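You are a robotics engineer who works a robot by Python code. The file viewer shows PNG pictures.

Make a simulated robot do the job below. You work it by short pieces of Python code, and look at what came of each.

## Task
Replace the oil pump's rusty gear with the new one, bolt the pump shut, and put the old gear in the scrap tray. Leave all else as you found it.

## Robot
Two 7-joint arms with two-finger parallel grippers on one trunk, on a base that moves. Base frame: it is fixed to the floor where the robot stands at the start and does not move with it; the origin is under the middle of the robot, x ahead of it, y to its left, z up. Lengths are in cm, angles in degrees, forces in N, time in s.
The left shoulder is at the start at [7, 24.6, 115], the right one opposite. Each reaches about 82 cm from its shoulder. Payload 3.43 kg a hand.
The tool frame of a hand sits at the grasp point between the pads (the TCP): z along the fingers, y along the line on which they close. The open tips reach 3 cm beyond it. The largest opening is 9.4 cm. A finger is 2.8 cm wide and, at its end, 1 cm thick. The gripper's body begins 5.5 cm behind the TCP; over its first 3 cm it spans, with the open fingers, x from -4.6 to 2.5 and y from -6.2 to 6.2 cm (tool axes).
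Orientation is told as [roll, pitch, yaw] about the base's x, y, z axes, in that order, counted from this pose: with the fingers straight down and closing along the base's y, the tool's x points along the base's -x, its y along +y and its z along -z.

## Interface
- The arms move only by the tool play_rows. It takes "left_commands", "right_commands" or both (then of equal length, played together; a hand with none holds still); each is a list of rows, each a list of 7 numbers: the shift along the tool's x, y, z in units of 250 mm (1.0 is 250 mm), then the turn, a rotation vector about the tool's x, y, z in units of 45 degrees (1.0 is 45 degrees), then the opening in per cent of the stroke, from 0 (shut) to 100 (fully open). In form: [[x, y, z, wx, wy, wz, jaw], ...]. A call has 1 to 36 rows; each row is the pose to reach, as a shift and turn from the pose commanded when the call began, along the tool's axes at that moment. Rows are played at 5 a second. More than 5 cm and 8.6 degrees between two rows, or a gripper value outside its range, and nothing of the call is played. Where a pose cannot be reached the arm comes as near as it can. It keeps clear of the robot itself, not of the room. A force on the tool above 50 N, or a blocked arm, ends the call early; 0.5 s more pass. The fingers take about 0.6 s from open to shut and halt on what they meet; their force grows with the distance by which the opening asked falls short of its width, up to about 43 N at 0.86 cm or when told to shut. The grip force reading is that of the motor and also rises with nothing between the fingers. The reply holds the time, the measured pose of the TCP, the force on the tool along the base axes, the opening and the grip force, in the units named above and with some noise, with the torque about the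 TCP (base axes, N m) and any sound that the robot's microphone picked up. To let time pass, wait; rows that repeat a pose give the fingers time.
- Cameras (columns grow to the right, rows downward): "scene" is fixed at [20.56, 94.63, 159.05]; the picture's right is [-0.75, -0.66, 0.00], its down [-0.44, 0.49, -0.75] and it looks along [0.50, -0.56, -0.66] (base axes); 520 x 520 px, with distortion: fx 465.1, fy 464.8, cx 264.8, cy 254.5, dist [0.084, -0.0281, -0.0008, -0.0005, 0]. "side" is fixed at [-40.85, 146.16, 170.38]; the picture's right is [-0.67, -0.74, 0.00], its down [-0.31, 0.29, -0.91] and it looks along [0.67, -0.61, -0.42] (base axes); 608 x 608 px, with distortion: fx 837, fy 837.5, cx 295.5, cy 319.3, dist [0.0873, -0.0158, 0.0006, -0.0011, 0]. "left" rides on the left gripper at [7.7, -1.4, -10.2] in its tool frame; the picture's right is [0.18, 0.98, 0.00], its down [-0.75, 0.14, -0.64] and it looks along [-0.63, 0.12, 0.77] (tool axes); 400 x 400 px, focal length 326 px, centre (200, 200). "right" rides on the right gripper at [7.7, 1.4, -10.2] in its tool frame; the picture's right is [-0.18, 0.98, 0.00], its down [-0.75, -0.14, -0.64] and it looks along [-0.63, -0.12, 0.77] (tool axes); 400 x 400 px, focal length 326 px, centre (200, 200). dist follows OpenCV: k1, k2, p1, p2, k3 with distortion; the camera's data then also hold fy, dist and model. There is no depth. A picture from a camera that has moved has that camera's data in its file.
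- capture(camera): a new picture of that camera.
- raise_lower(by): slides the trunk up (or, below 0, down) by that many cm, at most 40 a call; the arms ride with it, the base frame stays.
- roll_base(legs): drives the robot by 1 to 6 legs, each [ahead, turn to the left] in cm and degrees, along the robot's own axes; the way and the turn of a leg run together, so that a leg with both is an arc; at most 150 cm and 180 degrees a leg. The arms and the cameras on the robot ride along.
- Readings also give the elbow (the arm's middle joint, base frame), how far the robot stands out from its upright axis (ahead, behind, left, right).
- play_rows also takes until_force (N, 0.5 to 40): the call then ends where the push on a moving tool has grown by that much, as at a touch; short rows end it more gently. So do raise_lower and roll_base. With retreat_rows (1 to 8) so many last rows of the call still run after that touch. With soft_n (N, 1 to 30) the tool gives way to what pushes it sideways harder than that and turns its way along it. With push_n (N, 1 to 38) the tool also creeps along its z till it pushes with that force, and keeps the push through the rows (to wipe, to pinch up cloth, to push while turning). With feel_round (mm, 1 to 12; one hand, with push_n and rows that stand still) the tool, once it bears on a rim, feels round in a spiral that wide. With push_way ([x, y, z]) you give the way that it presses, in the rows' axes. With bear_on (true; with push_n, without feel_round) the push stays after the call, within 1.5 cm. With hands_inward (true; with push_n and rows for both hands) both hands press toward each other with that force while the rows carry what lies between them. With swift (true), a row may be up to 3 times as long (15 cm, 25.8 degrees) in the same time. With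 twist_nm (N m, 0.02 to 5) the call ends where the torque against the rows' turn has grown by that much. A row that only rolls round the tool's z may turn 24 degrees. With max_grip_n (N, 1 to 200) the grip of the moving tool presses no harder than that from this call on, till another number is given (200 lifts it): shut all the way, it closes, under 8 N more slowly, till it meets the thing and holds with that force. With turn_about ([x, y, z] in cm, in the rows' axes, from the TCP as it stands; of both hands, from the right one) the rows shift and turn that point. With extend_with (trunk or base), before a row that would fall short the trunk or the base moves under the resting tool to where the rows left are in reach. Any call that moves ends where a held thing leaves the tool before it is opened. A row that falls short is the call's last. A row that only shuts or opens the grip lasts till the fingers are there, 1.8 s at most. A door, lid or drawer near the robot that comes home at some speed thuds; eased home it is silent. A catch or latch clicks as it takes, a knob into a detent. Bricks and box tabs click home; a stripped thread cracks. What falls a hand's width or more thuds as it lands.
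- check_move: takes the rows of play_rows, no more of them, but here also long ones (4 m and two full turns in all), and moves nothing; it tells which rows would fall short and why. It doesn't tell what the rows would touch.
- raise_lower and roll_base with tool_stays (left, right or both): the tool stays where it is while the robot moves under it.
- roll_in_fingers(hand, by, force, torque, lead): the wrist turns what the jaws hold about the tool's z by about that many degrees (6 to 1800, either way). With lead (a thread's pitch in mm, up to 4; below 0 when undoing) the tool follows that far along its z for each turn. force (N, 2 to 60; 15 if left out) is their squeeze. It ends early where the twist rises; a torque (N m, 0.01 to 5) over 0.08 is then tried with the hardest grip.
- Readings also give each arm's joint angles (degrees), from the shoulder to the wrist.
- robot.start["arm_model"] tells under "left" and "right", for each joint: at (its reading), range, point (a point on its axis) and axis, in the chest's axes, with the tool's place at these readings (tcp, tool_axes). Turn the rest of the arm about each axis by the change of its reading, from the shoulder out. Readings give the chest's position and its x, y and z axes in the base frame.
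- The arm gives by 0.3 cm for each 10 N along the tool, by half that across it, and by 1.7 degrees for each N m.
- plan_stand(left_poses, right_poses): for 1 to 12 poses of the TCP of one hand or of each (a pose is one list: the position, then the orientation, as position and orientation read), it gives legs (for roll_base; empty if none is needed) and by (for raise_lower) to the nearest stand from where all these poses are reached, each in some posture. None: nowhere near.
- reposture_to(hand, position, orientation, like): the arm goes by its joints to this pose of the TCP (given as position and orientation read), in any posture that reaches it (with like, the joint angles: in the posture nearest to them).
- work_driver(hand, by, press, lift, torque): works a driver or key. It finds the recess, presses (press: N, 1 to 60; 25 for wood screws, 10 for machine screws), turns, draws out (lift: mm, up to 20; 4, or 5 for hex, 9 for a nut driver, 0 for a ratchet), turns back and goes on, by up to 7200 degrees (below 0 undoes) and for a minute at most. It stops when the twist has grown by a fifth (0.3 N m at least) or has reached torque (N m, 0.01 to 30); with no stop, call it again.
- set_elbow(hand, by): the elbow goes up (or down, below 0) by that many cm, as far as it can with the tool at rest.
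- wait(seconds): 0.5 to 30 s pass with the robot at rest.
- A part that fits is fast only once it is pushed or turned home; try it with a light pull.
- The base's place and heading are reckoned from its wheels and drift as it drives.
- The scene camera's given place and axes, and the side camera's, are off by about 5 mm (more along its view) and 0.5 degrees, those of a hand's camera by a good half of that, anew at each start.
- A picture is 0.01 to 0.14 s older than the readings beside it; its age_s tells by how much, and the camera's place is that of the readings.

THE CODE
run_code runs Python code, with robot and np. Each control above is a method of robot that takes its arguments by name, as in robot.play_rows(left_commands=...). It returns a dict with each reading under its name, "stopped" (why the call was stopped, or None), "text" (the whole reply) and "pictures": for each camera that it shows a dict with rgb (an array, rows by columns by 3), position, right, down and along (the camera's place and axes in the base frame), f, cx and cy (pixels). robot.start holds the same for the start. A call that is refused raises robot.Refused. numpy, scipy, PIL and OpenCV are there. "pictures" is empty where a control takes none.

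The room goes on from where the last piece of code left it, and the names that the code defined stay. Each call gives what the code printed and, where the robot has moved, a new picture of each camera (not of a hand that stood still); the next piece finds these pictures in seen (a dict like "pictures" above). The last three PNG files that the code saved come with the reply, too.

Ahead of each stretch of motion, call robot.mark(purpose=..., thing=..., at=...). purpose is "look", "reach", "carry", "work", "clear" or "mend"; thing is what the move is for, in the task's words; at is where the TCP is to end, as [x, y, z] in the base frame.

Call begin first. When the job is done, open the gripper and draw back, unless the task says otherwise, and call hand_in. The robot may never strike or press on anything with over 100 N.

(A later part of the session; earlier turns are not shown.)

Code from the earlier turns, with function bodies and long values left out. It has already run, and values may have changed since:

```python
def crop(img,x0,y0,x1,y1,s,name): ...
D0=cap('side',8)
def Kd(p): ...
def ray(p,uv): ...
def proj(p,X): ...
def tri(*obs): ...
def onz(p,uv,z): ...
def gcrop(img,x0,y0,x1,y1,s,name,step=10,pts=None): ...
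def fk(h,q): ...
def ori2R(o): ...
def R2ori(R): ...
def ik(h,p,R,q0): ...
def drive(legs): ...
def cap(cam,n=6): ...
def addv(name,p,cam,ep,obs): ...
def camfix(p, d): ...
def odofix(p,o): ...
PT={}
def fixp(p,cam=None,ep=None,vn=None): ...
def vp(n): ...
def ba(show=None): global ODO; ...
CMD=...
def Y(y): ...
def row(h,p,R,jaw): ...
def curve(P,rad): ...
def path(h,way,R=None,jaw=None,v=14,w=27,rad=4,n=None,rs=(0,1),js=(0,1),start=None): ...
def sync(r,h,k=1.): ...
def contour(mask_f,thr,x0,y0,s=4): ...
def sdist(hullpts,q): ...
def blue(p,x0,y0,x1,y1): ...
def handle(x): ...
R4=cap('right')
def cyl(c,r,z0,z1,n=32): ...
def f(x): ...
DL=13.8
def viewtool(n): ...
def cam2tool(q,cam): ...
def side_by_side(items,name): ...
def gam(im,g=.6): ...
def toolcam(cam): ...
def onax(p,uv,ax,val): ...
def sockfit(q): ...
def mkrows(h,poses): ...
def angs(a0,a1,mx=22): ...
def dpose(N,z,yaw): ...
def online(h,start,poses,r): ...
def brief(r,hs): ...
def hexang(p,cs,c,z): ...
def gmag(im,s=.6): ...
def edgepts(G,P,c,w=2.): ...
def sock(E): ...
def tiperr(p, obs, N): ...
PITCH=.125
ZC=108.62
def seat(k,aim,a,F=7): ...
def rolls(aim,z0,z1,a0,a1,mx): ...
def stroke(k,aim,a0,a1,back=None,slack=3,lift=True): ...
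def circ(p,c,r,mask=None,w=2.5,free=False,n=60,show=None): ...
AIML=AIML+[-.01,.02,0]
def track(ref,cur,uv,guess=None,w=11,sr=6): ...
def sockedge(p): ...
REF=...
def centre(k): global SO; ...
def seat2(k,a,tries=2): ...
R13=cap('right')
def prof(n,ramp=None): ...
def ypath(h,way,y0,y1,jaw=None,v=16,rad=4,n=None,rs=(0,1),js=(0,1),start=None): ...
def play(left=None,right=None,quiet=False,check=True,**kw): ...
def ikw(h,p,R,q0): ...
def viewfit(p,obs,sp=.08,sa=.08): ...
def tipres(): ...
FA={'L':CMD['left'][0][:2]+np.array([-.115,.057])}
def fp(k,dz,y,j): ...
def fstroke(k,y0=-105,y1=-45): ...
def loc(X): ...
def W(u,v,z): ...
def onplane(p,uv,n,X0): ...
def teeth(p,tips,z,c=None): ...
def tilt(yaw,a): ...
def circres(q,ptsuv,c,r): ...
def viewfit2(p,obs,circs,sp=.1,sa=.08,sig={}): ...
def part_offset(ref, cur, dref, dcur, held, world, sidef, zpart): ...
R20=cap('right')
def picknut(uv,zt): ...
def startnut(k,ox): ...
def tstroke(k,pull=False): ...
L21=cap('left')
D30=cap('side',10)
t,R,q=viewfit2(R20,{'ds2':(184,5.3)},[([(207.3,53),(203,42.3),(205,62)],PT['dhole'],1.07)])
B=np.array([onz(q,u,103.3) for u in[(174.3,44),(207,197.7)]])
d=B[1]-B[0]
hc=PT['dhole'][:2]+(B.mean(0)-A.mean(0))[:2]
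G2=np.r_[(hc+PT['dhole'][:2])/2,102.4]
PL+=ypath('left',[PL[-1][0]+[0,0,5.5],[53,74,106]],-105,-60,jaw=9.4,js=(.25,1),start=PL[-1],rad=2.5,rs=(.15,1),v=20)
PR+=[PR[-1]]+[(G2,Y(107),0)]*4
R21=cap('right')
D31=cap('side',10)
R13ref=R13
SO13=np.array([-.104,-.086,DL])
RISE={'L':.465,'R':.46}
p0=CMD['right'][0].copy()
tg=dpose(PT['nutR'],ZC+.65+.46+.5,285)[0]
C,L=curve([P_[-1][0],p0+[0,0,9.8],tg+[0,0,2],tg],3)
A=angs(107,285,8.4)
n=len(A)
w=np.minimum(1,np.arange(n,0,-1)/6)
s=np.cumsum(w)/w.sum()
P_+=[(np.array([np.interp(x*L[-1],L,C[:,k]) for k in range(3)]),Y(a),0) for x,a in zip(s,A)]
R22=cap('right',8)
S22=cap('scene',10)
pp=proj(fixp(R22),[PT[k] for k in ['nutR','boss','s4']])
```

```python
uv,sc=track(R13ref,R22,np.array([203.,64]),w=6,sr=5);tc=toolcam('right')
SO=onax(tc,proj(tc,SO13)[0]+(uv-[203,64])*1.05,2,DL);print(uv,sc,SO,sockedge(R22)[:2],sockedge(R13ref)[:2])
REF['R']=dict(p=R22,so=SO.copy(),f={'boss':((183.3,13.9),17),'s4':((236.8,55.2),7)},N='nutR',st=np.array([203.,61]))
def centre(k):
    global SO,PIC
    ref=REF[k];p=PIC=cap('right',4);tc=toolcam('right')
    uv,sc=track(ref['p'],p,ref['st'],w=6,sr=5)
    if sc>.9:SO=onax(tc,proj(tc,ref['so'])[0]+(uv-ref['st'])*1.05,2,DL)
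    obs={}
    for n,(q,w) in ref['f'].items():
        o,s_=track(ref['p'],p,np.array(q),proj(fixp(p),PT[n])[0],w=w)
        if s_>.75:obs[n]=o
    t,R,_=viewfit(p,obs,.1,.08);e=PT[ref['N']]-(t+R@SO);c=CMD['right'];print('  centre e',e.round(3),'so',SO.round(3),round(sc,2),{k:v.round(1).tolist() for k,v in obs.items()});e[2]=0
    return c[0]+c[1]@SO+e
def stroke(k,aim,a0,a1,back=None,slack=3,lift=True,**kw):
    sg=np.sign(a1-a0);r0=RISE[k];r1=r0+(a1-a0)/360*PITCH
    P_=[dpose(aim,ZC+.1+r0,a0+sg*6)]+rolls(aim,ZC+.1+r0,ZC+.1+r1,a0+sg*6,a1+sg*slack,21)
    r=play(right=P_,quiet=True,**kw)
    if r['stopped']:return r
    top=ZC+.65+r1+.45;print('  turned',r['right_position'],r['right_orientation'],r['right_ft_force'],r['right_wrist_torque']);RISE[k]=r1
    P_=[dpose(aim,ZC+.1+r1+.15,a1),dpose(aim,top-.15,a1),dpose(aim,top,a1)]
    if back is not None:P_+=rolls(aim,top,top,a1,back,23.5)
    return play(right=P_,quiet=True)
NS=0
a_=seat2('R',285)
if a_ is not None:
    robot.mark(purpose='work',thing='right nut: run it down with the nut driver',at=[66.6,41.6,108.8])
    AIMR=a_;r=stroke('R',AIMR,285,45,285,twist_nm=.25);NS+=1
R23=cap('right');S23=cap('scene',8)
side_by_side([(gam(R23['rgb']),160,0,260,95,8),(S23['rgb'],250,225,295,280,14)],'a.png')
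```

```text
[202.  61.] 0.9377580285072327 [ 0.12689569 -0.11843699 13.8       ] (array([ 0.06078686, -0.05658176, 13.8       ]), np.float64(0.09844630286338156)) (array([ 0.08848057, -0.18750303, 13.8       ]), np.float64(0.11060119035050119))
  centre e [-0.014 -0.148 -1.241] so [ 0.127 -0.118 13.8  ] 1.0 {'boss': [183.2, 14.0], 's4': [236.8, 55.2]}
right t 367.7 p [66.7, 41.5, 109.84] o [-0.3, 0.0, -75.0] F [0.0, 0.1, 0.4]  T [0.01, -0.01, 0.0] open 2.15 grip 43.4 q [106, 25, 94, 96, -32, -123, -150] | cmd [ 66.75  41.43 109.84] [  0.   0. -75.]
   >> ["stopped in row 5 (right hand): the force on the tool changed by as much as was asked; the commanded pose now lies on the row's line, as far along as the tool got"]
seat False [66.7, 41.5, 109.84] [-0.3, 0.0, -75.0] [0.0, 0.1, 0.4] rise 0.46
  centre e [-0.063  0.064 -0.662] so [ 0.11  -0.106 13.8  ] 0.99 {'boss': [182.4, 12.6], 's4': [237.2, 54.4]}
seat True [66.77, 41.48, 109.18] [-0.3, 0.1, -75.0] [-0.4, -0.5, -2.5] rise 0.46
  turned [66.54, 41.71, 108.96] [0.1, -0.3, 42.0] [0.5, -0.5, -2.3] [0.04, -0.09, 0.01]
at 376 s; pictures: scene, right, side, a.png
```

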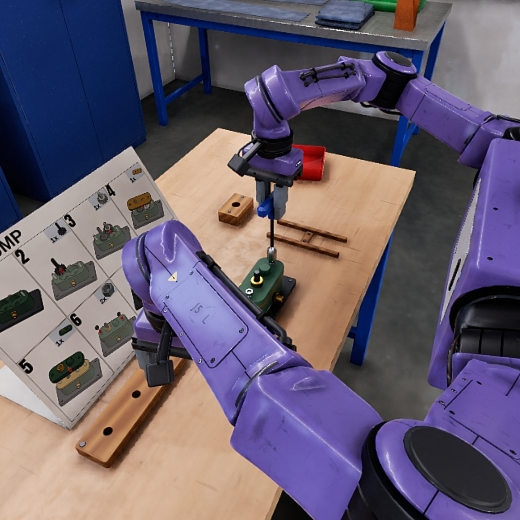

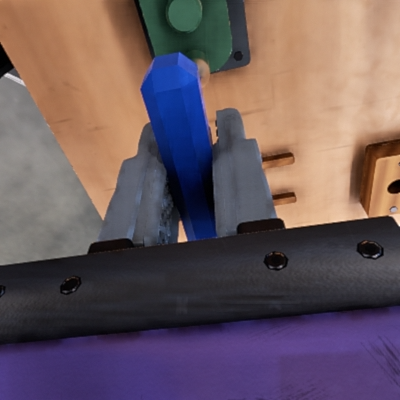

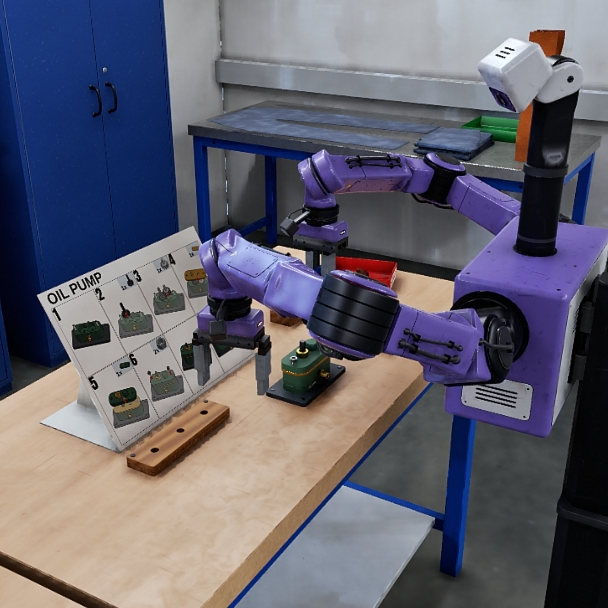

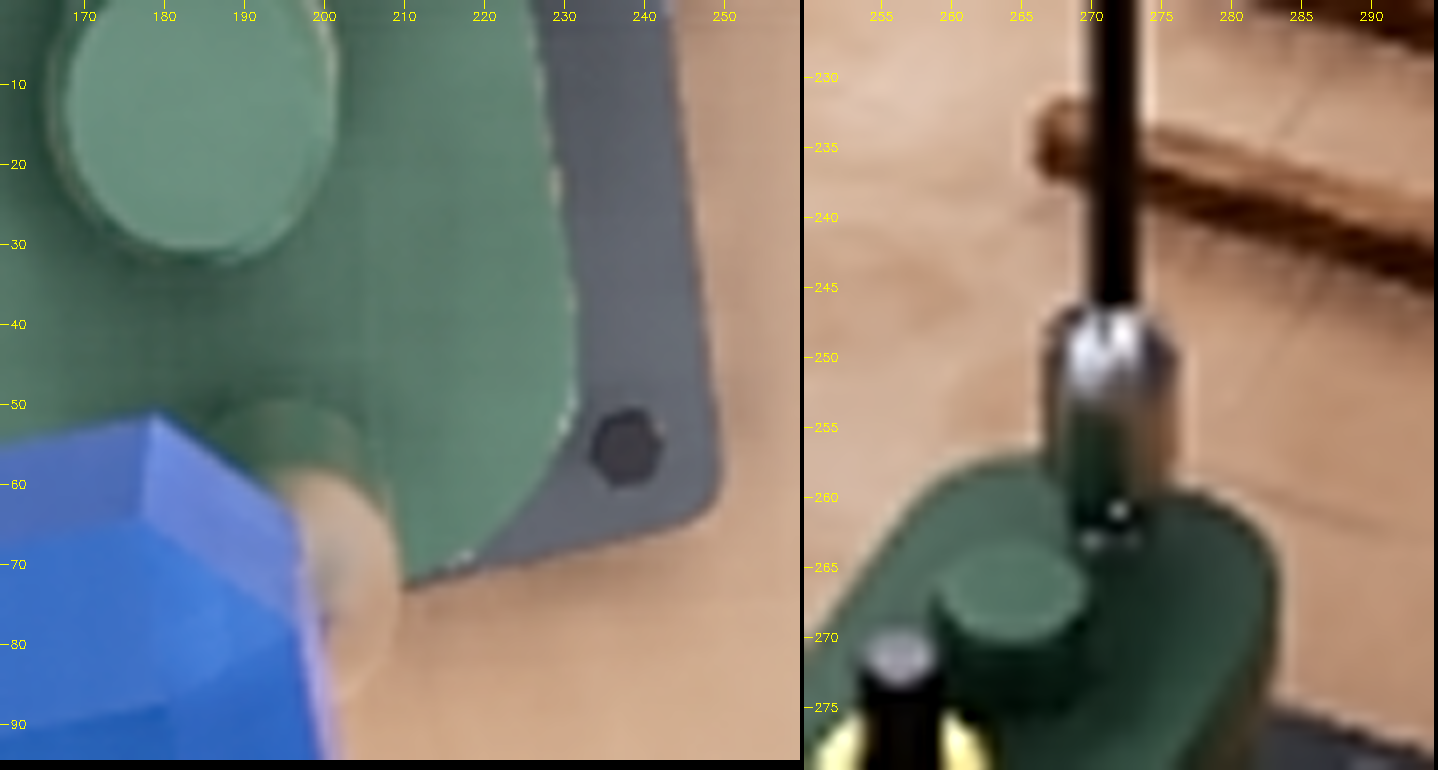

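```python
robot.mark(purpose='work',thing='right cover nut (run it down with the nut driver)',at=[66.6,41.6,109.0])
for i in range(2):
    a_=seat2('R',285)
    if a_ is None: print('no seat');break
    r=stroke('R',a_,285,45,285,twist_nm=.25)
    if r['stopped']: print(r['text']);break
    NS+=1
print(NS,RISE)
```

```text
centre e [ 0.036 -0.059 -0.88 ] so [ 0.127 -0.118 13.8  ] 0.97 {'boss': [183.6, 13.8], 's4': [237.8, 55.2]}
seat True [66.73, 41.44, 108.99] [-0.2, 0.2, -75.0] [0.1, 0.4, -0.6] rise 0.377
  turned [66.53, 41.7, 108.97] [0.3, -0.1, 42.1] [-0.1, 0.5, -2.0] [0.12, 0.0, 0.02]
  centre e [ 0.015  0.019 -0.873] so [ 0.127 -0.118 13.8  ] 0.97 {'boss': [183.4, 12.6], 's4': [237.6, 54.2]}
seat True [66.7, 41.51, 109.05] [-0.2, 0.1, -75.1] [-0.2, -0.4, -0.2] rise 0.293
  turned [66.58, 41.62, 108.71] [0.1, -0.3, 42.1] [0.7, 0.1, -2.1] [0.03, -0.1, 0.0]
3 {'L': 0.465, 'R': 0.21000000000000008}
at 393 s; pictures: scene, side
```

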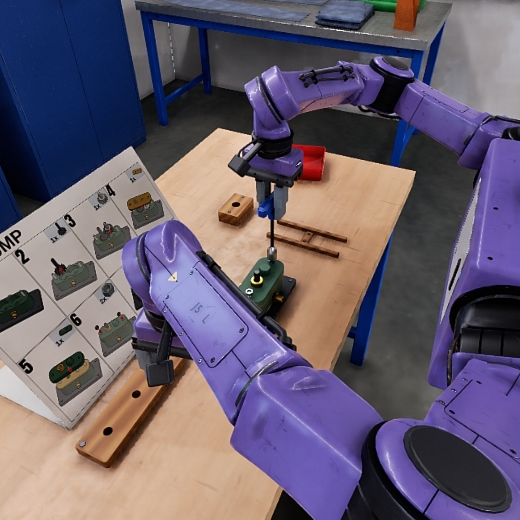

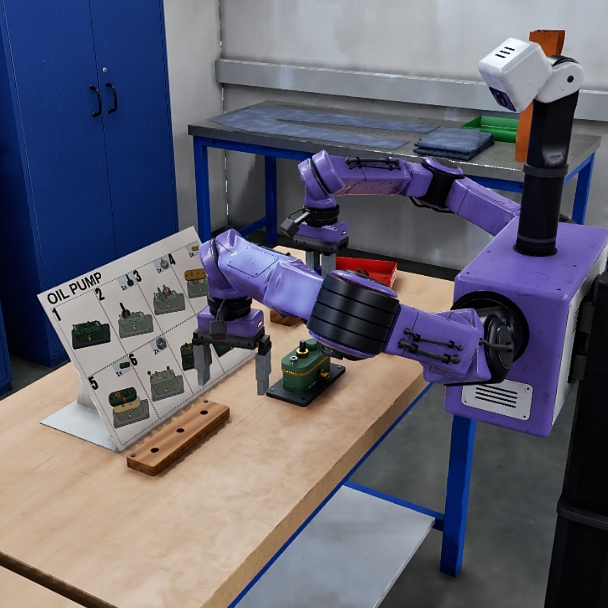

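```python
for i in range(2):
    a_=seat2('R',285)
    if a_ is None: print('no seat');break
    r=stroke('R',a_,285,45,285,twist_nm=.25)
    if r['stopped']: print(r['text']);break
    NS+=1
print(NS,RISE)
s=cap('scene',4);p=cap('right',4)
side_by_side([(s['rgb'],235,235,295,305,10),(p['rgb'],140,0,280,140,5)],'a.png')
```

```text
centre e [-0.009  0.057 -0.773] so [ 0.127 -0.118 13.8  ] 0.97 {'boss': [183.2, 12.2], 's4': [237.6, 54.0]}
seat True [66.71, 41.47, 108.9] [-0.3, -0.1, -75.0] [0.0, -0.4, -1.5] rise 0.21
  turned [66.6, 41.67, 108.83] [0.2, 0.0, 42.1] [0.0, -0.3, -1.6] [-0.09, -0.02, -0.01]
  centre e [-0.055 -0.02  -0.599] so [ 0.127 -0.118 13.8  ] 0.97 {'boss': [182.0, 14.0], 's4': [237.0, 55.4]}
seat True [66.66, 41.47, 108.68] [0.0, 0.0, -75.0] [-0.6, -0.2, 0.6] rise 0.127
  turned [66.47, 41.75, 108.7] [-0.1, 0.1, 41.9] [0.0, -0.3, 1.4] [0.04, 0.0, 0.02]
5 {'L': 0.465, 'R': 0.04333333333333343}
at 410 s; pictures: scene, side, a.png
```

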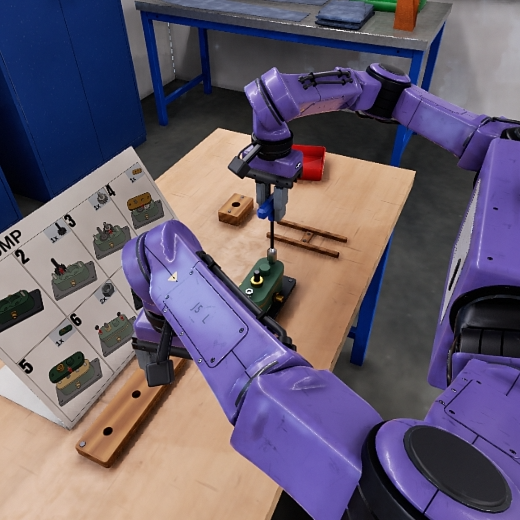

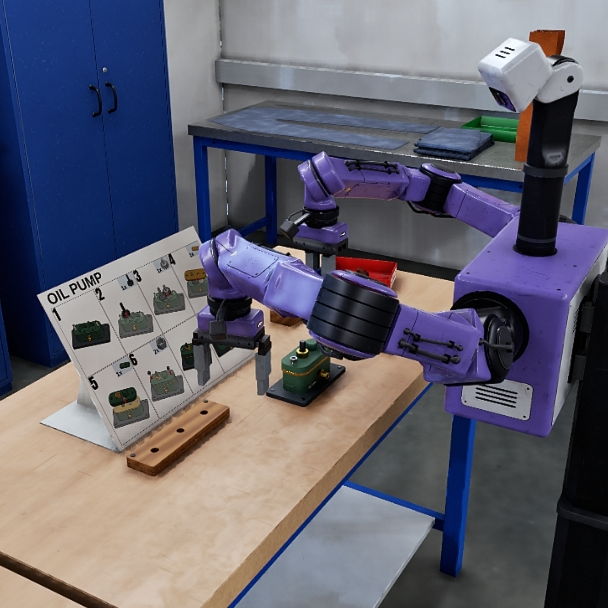

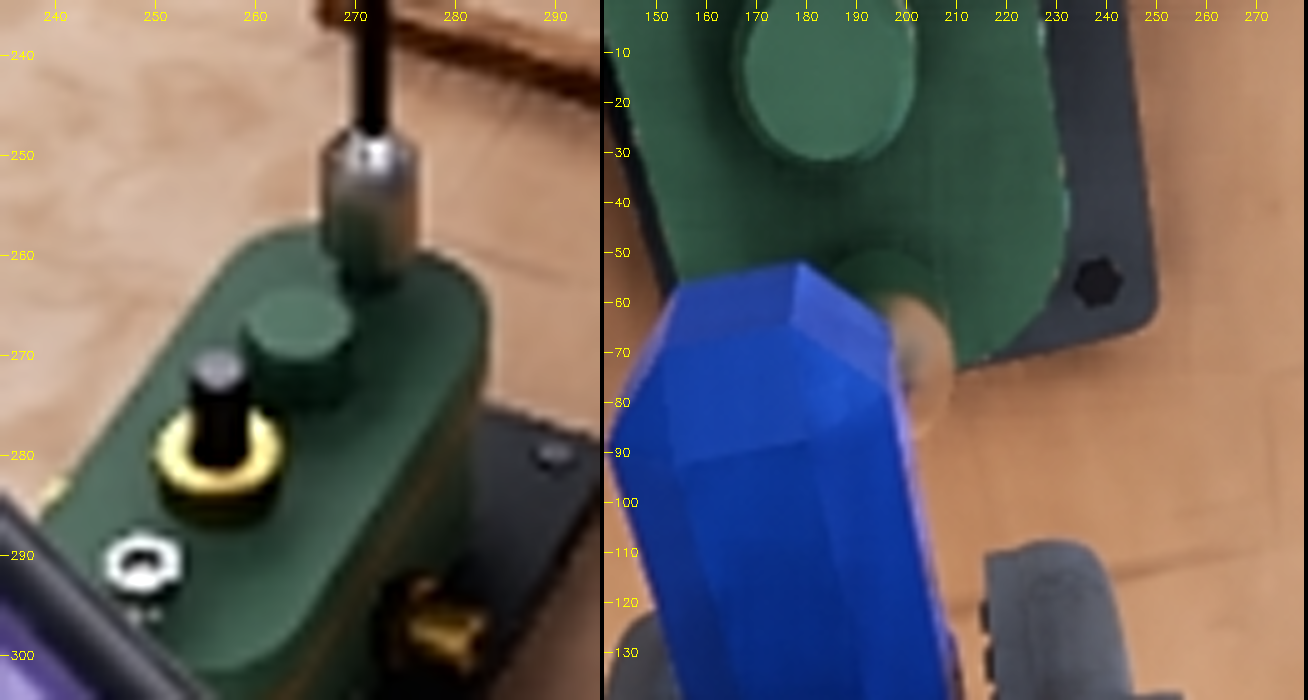

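```python
def slow(aim,a0,a1,step,**kw):
    n=int(np.ceil(abs(a1-a0)/step));A=np.linspace(a0,a1,n+1)[1:]
    r=play(right=[dpose(aim,ZC+.12,a) for a in A],quiet=True,**kw)
    print('slow',r['stopped'],r['right_position'],r['right_orientation'],r['right_ft_force'],r['right_wrist_torque']);return r
a_=seat2('R',285)
if a_ is not None:
    r=slow(a_,285,105,5,twist_nm=.3)
    print(r['text'])
```

```text
centre e [ 0.025 -0.025 -0.613] so [ 0.113 -0.121 13.8  ] 0.97 {'boss': [183.6, 14.4], 's4': [237.8, 55.8]}
seat True [66.63, 41.52, 108.78] [-0.1, 0.2, -75.0] [0.4, 0.6, 0.8] rise 0.043
right t 415.4 p [66.45, 41.39, 108.74] o [-0.3, 0.1, -159.7] F [0.1, -0.7, 0.7]  T [0.02, 0.01, 0.0] open 2.15 grip 43.0 q [115, 25, 82, 98, -32, -109, -75] | cmd [ 66.45  41.39 108.74] [-3.000e-01  1.000e-01 -1.597e+02]
   >> ['stopped in row 18 (right hand): the torque grew by the amount asked; the commanded pose is now the measured one']
slow stopped in row 18 (right hand): the torque grew by the amount asked; the commanded pose is now the measured one [66.45, 41.39, 108.74] [-0.3, 0.1, -159.7] [0.1, -0.7, 0.7] [0.02, 0.01, 0.0]
time: 415.4
left_position: [52.94, 74.05, 105.86]
left_orientation: [-0.2, 0.1, -60.5]
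left_ft_force: [0.4, 0.0, -0.2]
left_wrist_torque: [0.01, 0.0, -0.01]
left_opening: 9.22
left_grip_force: 0.0
left_joint angles: [160.6, 59.7, 25.3, 115.9, -33.5, -96.7, -15.1]
left_elbow: [20.15, 80.64, 128.97]
right_position: [66.45, 41.39, 108.74]
right_orientation: [-0.3, 0.1, -159.7]
right_ft_force: [0.1, -0.7, 0.7]
right_wrist_torque: [0.02, 0.01, 0.0]
right_opening: 2.15
right_grip_force: 43.0
right_joint angles: [115.4, 25.1, 82.0, 98.0, -31.7, -109.1, -74.8]
right_elbow: [64.0, 7.99, 126.62]
right joints allow a turn about the tool's z of: [300.0, -140.0]
trunk travel left (down, up): [-73.2, 10.8]
robot x, y, heading: [22.52, 29.53, 19.3]
stands out: [55.8, 27.2, 57.0, 40.7]
chest position: [22.69, 29.79, 115.15]
chest axes: [[0.9441, 0.3297, 0.0], [-0.3297, 0.9441, 0.0], [0.0, 0.0, 1.0]]
stopped in row 18 (right hand): the torque grew by the amount asked; the commanded pose is now the measured one
at 415 s; pictures: scene, right, side
```

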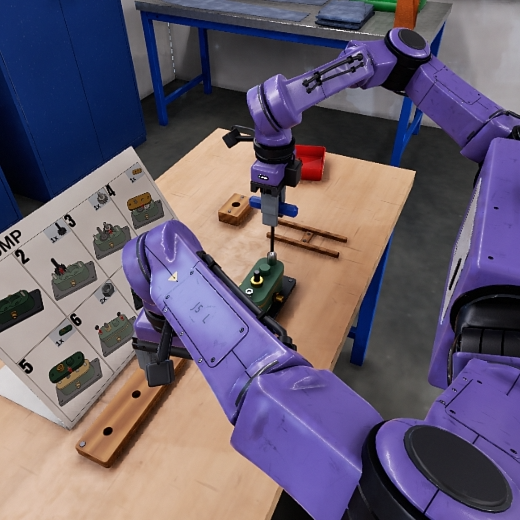

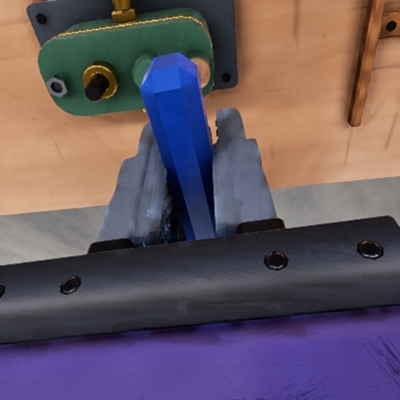

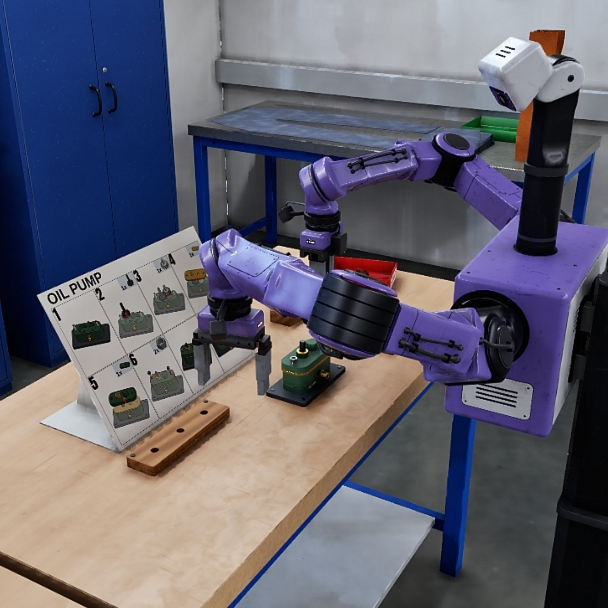

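```python
YR=200.3;RISE['R']=0.01;AIM_R2=a_.copy()
PR2=cap('right',6)
c=fixp(PR2)
names=['nutL','nutR','shaft','bush','boss','s1','s2','s3','s4']
uv=proj(c,[PT[n] for n in names])
for n,q in zip(names,uv):print(n,PT[n],q.round(1))
print(proj(toolcam('right'),SO))
side_by_side([(gam(PR2['rgb']),20,0,260,130,6,uv)],'a.png')
```

```text
nutL [63.55818082 51.35408312 95.41196215] [58.7 84.9]
nutR [66.57709293 41.63429081 95.35547334] [195.4  66.9]
shaft [64.52492843 48.20410076 98.05367866] [92.7 94. ]
bush [64.51701563 48.19567871 95.89570434] [100.5  82. ]
boss [65.60668523 44.80458216 96.22401986] [148.3  77. ]
s1 [66.07373533 54.56183333 89.18376669] [40.6 19.6]
s2 [59.64680893 52.52936262 89.0524342 ] [72.5 97.3]
s3 [64.06953157 38.42983544 89.00929391] [226.3  77.3]
s4 [70.52569898 40.45000131 88.95852232] [219.7  -8.5]
[[194.50025011  63.93918242]]
at 415 s; pictures: a.png
```

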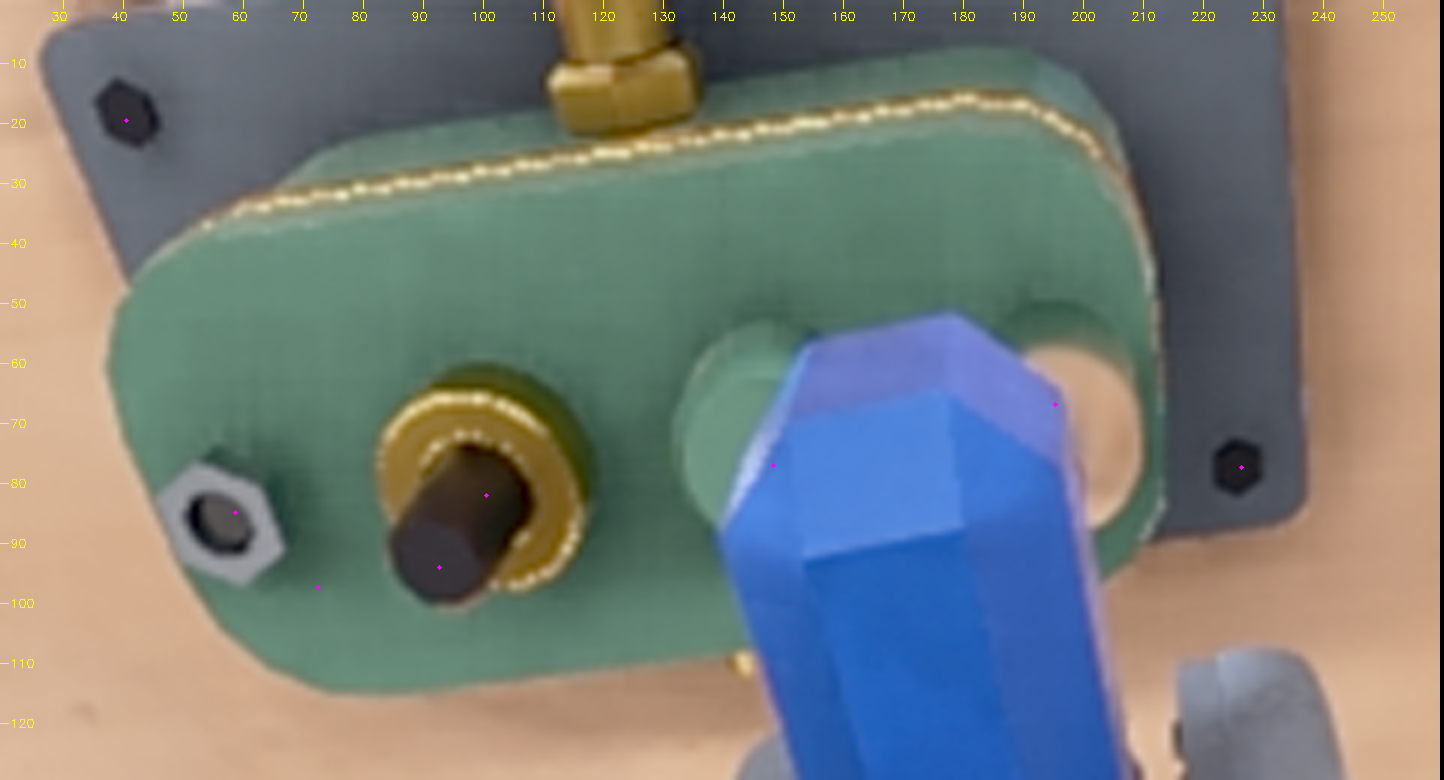

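```python
REF['R2']=dict(p=PR2,so=SO.copy(),f={'s1':((40.7,18.4),8),'s3':((225.6,77.2),7),'shaft':((92.6,92.5),9)},N='nutR',st=np.array([203.,61]))
RISE['R2']=0.01
print(centre('R2'),AIM_R2)
print(AIMR, globals().get('AIML'))
```

```text
centre e [-0.042 -0.047  0.3  ] so [ 0.113 -0.121 13.8  ] 1.0 {'s1': [40.8, 18.4], 's3': [225.6, 77.2], 'shaft': [92.6, 92.6]}
[66.46855982 41.57141531 94.94104139] [66.55650685 41.54756985 95.96333333]
[66.55955475 41.57656497 96.03945   ] [63.58161797 51.36410986 95.53875   ]
at 415 s; pictures: none, as the robot has not moved
```

```python
topL=ZC+.65+RISE['L']+.45
pe=dpose(AIML,topL,285)[0]
robot.mark(purpose='carry',thing='nut driver (to the left cover nut)',at=pe.round(1).tolist())
P0=[dpose(AIM_R2,ZC+.3,203),dpose(AIM_R2,ZC+1.1,203)]
p0=P0[-1][0]
P_=P0+ypath('right',[[p0[0],p0[1],113.6],[pe[0],pe[1],113.6],pe],203,285,0,v=14,rad=1.8,rs=(.03,.92),start=P0[-1])
for q in P_:
    s_=q[0]+q[1]@SO;print(s_.round(2),np.linalg.norm((s_-PT['shaft'])[:2]).round(2))
r=play(right=P_)
PL=cap('right',6);c=fixp(PL)
uv=proj(c,[PT[n] for n in names])
for n,q in zip(names,uv):print(n,q.round(1))
side_by_side([(gam(PL['rgb']),90,0,310,200,5,uv)],'a.png')
```

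```text
[66.56 41.55 95.12] 6.96
[66.56 41.55 95.92] 6.96
[66.56 41.55 96.21] 6.96
[66.55 41.55 96.8 ] 6.96
[66.54 41.55 97.69] 6.95
[66.48 41.69 98.85] 6.8
[66.16 42.74 99.74] 5.71
[65.74 44.15 99.8 ] 4.23
[65.32 45.56 99.8 ] 2.76
[64.9  46.97 99.8 ] 1.29
[64.48 48.38 99.8 ] 0.18
[64.07 49.78 99.79] 1.64
[63.69 51.04 99.25] 2.95
[63.59 51.36 98.15] 3.3
[63.58 51.36 97.27] 3.3
[63.58 51.36 96.68] 3.3
[63.58 51.36 96.39] 3.3
right t 419.4 p [63.65, 51.22, 110.14] o [-0.4, 0.1, -75.0] F [-0.8, -0.3, -0.8]  T [-0.04, -0.01, -0.01] open 2.15 grip 43.1 q [100, 4, 102, 79, -34, -131, -142] | cmd [ 63.73  51.29 110.19] [  0.   0. -75.]
nutL [195.8  60.4]
nutR [220.4 169.6]
shaft [205.3 116.6]
bush [204.9 104.4]
boss [214.1 144.4]
s1 [229.8  -1.5]
s2 [152.5  18.6]
s3 [192.9 159. ]
s4 [251.5 147.5]
at 419 s; pictures: scene, right, side, a.png
```

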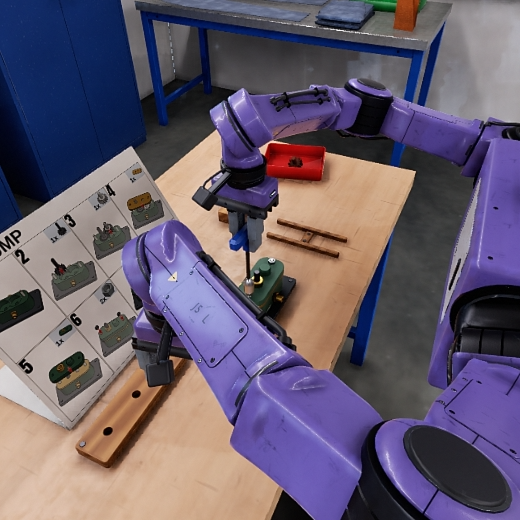

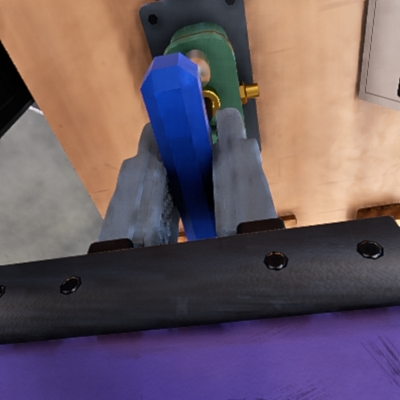

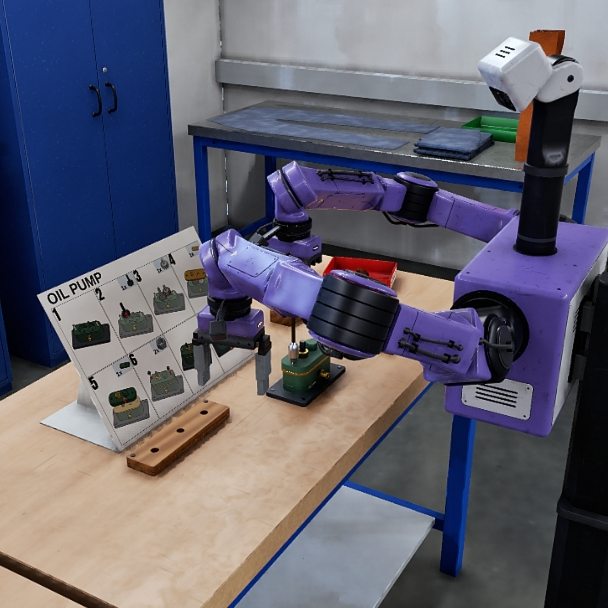

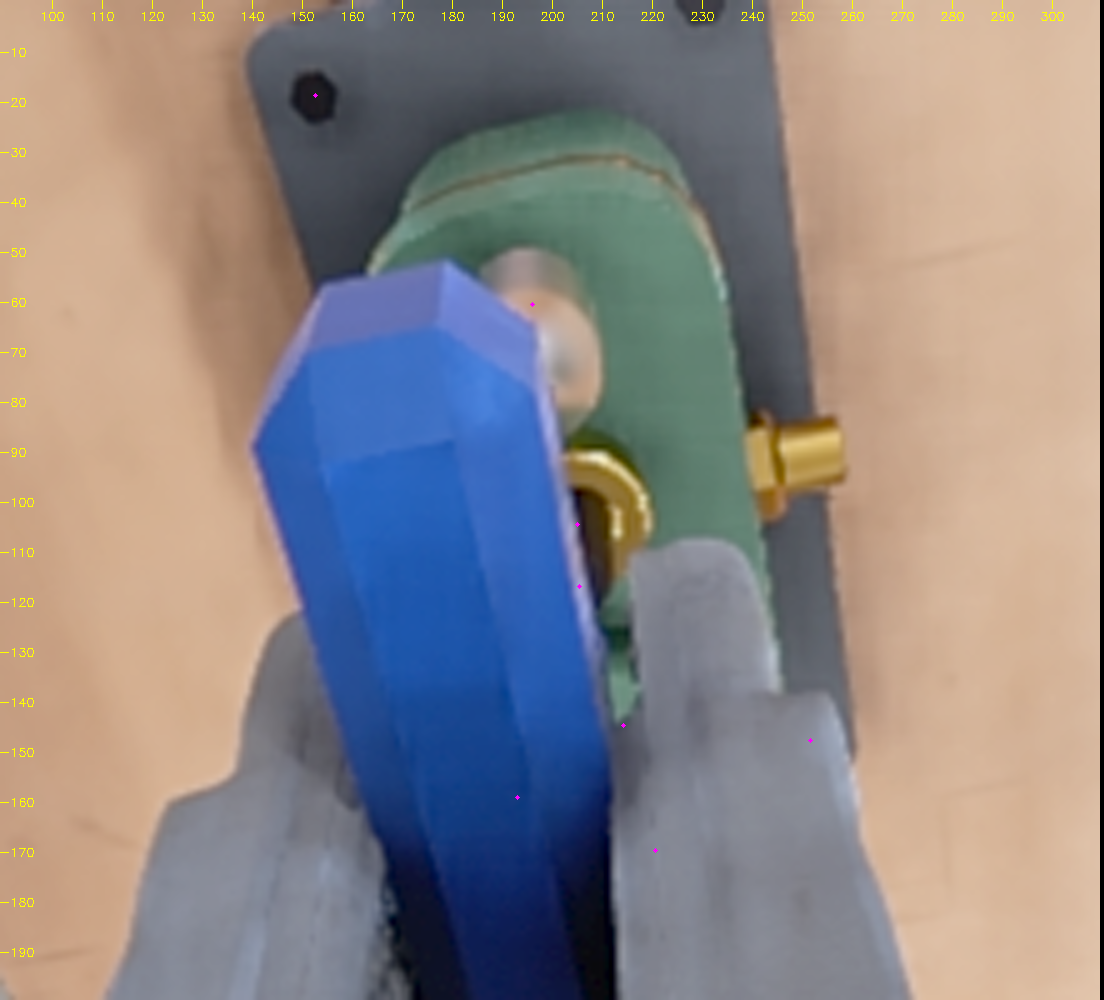

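```python
t,R,c=viewfit(PL,{'s2':np.array([152.3,19.0]),'s1':np.array([229.5,-1.3])},.1,.08)
PT['portL']=onz(c,(250,90),91.0)
REF['L']=dict(p=PL,so=SO.copy(),f={'s2':((152.3,19.0),8),'portL':((250.,90.),10)},N='nutL',st=np.array([203.,61]))
print(track(PR2,PL,np.array([203.,61]),w=6,sr=5),track(PR2,PL,np.array([178.,56]),w=8,sr=5))
robot.mark(purpose='work',thing='left cover nut (run it down with the nut driver)',at=[63.6,51.3,109.1])
a_=seat2('L',285);NL=0
if a_ is not None:
    r=stroke('L',a_,285,45,285,twist_nm=.25)
    if r['stopped']:print(r['text'])
    else:NL+=1
print(NL,RISE)
```

```text
(array([203.2,  61. ]), 0.9199413657188416) (array([178.6,  56. ]), 0.9606514573097229)
  centre e [ 0.071 -0.068 -0.941] so [ 0.113 -0.121 13.8  ] 1.0 {'s2': [152.2, 19.0], 'portL': [250.0, 90.0]}
right t 420.9 p [63.83, 51.19, 109.84] o [-0.4, 0.1, -75.0] F [1.0, 0.7, 1.7]  T [0.07, -0.03, 0.0] open 2.15 grip 43.1 q [100, 5, 101, 79, -35, -130, -142] | cmd [ 63.8   51.22 109.84] [  0.   0. -75.]
   >> ["stopped in row 5 (right hand): the force on the tool changed by as much as was asked; the commanded pose now lies on the row's line, as far along as the tool got"]
seat False [63.83, 51.19, 109.84] [-0.4, 0.1, -75.0] [1.0, 0.7, 1.7] rise 0.465
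  centre e [-0.063 -0.006 -0.56 ] so [ 0.113 -0.121 13.8  ] 1.0 {'s2': [150.2, 19.0], 'portL': [249.2, 91.0]}
seat True [63.83, 51.22, 109.11] [-0.4, 0.0, -75.0] [-0.8, 0.6, -1.1] rise 0.465
  turned [63.62, 51.62, 109.09] [-0.1, 0.3, 42.1] [-0.6, -0.3, -2.1] [-0.08, 0.01, 0.0]
1 {'L': 0.3816666666666667, 'R': 0.01, 'R2': 0.01}
at 430 s; pictures: scene, side
```

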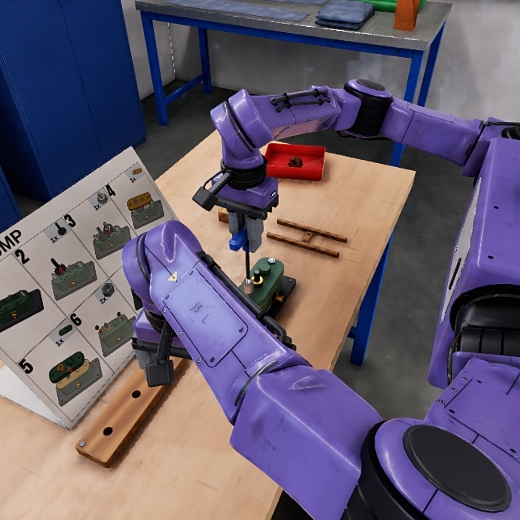

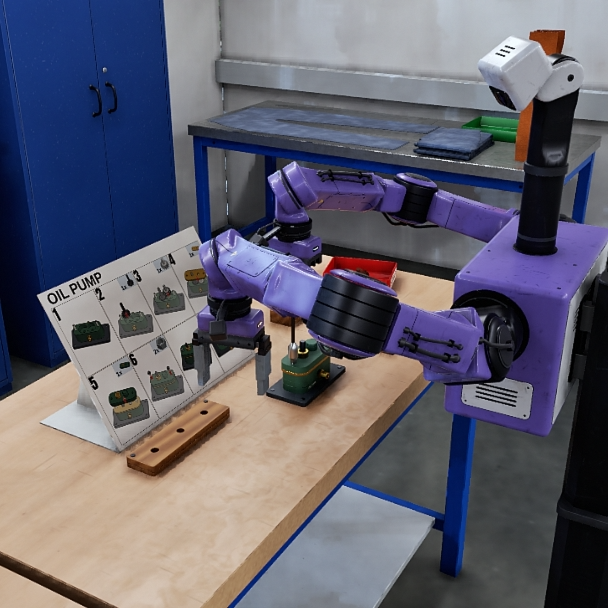

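```python
print(a_);AL=[a_.copy()]
for i in range(2):
    a_=seat2('L',285)
    if a_ is None: print('no seat');break
    AL.append(a_.copy())
    r=stroke('L',a_,285,45,285,twist_nm=.25)
    if r['stopped']: print(r['text']);break
    NL+=1
print(NL,RISE,AL)
```

```text
[63.58990708 51.28971678 96.0382    ]
  centre e [-0.074 -0.047 -0.828] so [ 0.113 -0.121 13.8  ] 1.0 {'s2': [150.0, 19.0], 'portL': [248.2, 90.2]}
seat True [63.64, 51.09, 109.02] [0.0, 0.2, -74.9] [-0.6, 1.2, -1.3] rise 0.382
  turned [63.54, 51.44, 108.95] [0.4, 0.0, 42.1] [-0.8, 1.1, -1.7] [0.16, 0.04, 0.01]
  centre e [ 0.081  0.095 -0.646] so [ 0.098 -0.124 13.8  ] 0.97 {'s2': [152.0, 17.8], 'portL': [250.6, 90.0]}
seat True [63.79, 51.28, 108.95] [-0.2, 0.0, -74.8] [-0.9, 0.0, -0.6] rise 0.298
  turned [63.55, 51.59, 108.99] [-0.1, 0.3, 42.2] [0.0, 0.0, -2.9] [0.06, 0.04, -0.01]
3 {'L': 0.21500000000000008, 'R': 0.01, 'R2': 0.01} [array([63.58990708, 51.28971678, 96.0382    ]), array([63.51540963, 51.24318901, 96.30166667]), array([63.59705445, 51.32328812, 96.21833333])]
at 447 s; pictures: scene, side
```

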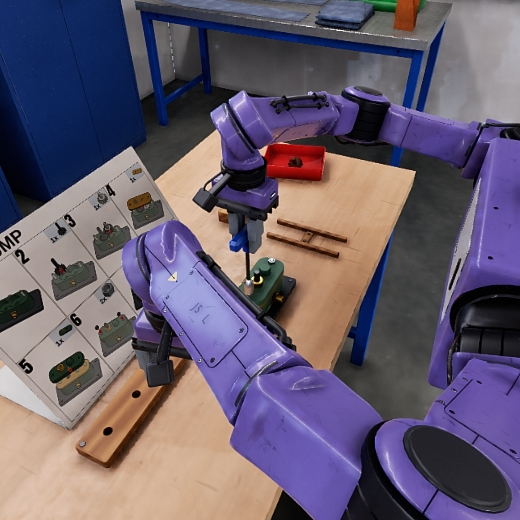

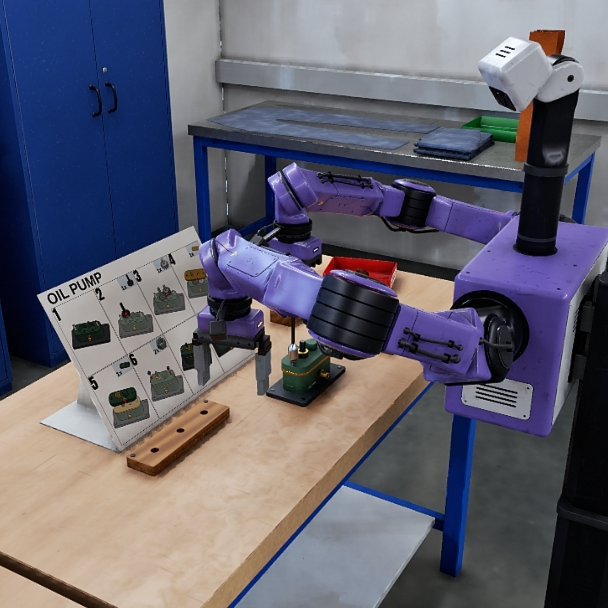

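```python
ok=True
for i in range(2):
    a_=seat2('L',285)
    if a_ is None: print('no seat');ok=False;break
    AL.append(a_.copy())
    r=stroke('L',a_,285,45,285,twist_nm=.25)
    if r['stopped']: print(r['text']);ok=False;break
    NL+=1
print(NL,RISE)
if ok:
    a_=seat2('L',285)
    if a_ is not None:
        AL.append(a_.copy());AM=np.mean(AL,0)
        r=slow(AM,285,105,5,twist_nm=.3)
```

```text
centre e [-0.057 -0.043 -0.627] so [ 0.098 -0.124 13.8  ] 1.0 {'s2': [150.0, 19.6], 'portL': [248.6, 91.4]}
seat True [63.61, 51.25, 108.88] [-0.1, -0.1, -74.8] [-0.3, -0.1, -1.7] rise 0.215
  turned [63.58, 51.45, 108.83] [0.3, 0.2, 42.3] [0.0, 0.4, -2.0] [0.1, -0.06, 0.03]
  centre e [-0.018  0.121 -0.554] so [ 0.084 -0.127 13.8  ] 1.0 {'s2': [150.2, 17.8], 'portL': [249.4, 90.0]}
seat True [63.75, 51.29, 108.87] [-0.2, -0.2, -74.9] [-0.1, -0.2, -1.5] rise 0.132
  turned [63.42, 51.45, 108.83] [-0.3, 0.0, 42.2] [0.8, -1.0, 0.8] [-0.03, 0.0, -0.01]
5 {'L': 0.048333333333333436, 'R': 0.01, 'R2': 0.01}
  centre e [-0.006 -0.046 -0.511] so [ 0.104 -0.154 13.8  ] 0.99 {'s2': [150.0, 20.0], 'portL': [249.0, 91.8]}
seat True [63.63, 51.32, 108.82] [-0.1, -0.1, -74.9] [-0.2, -0.2, 0.7] rise 0.048
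right t 469.1 p [63.37, 51.18, 108.84] o [-0.3, 0.2, -158.8] F [0.4, -0.2, 1.2]  T [-0.01, 0.03, 0.0] open 2.15 grip 42.9 q [110, 6, 88, 81, -33, -114, -69] | cmd [ 63.37  51.18 108.84] [  -0.3    0.2 -158.8]
   >> ['stopped in row 18 (right hand): the torque grew by the amount asked; the commanded pose is now the measured one']
slow stopped in row 18 (right hand): the torque grew by the amount asked; the commanded pose is now the measured one [63.37, 51.18, 108.84] [-0.3, 0.2, -158.8] [0.4, -0.2, 1.2] [-0.01, 0.03, 0.0]
at 469 s; pictures: scene, right, side
```

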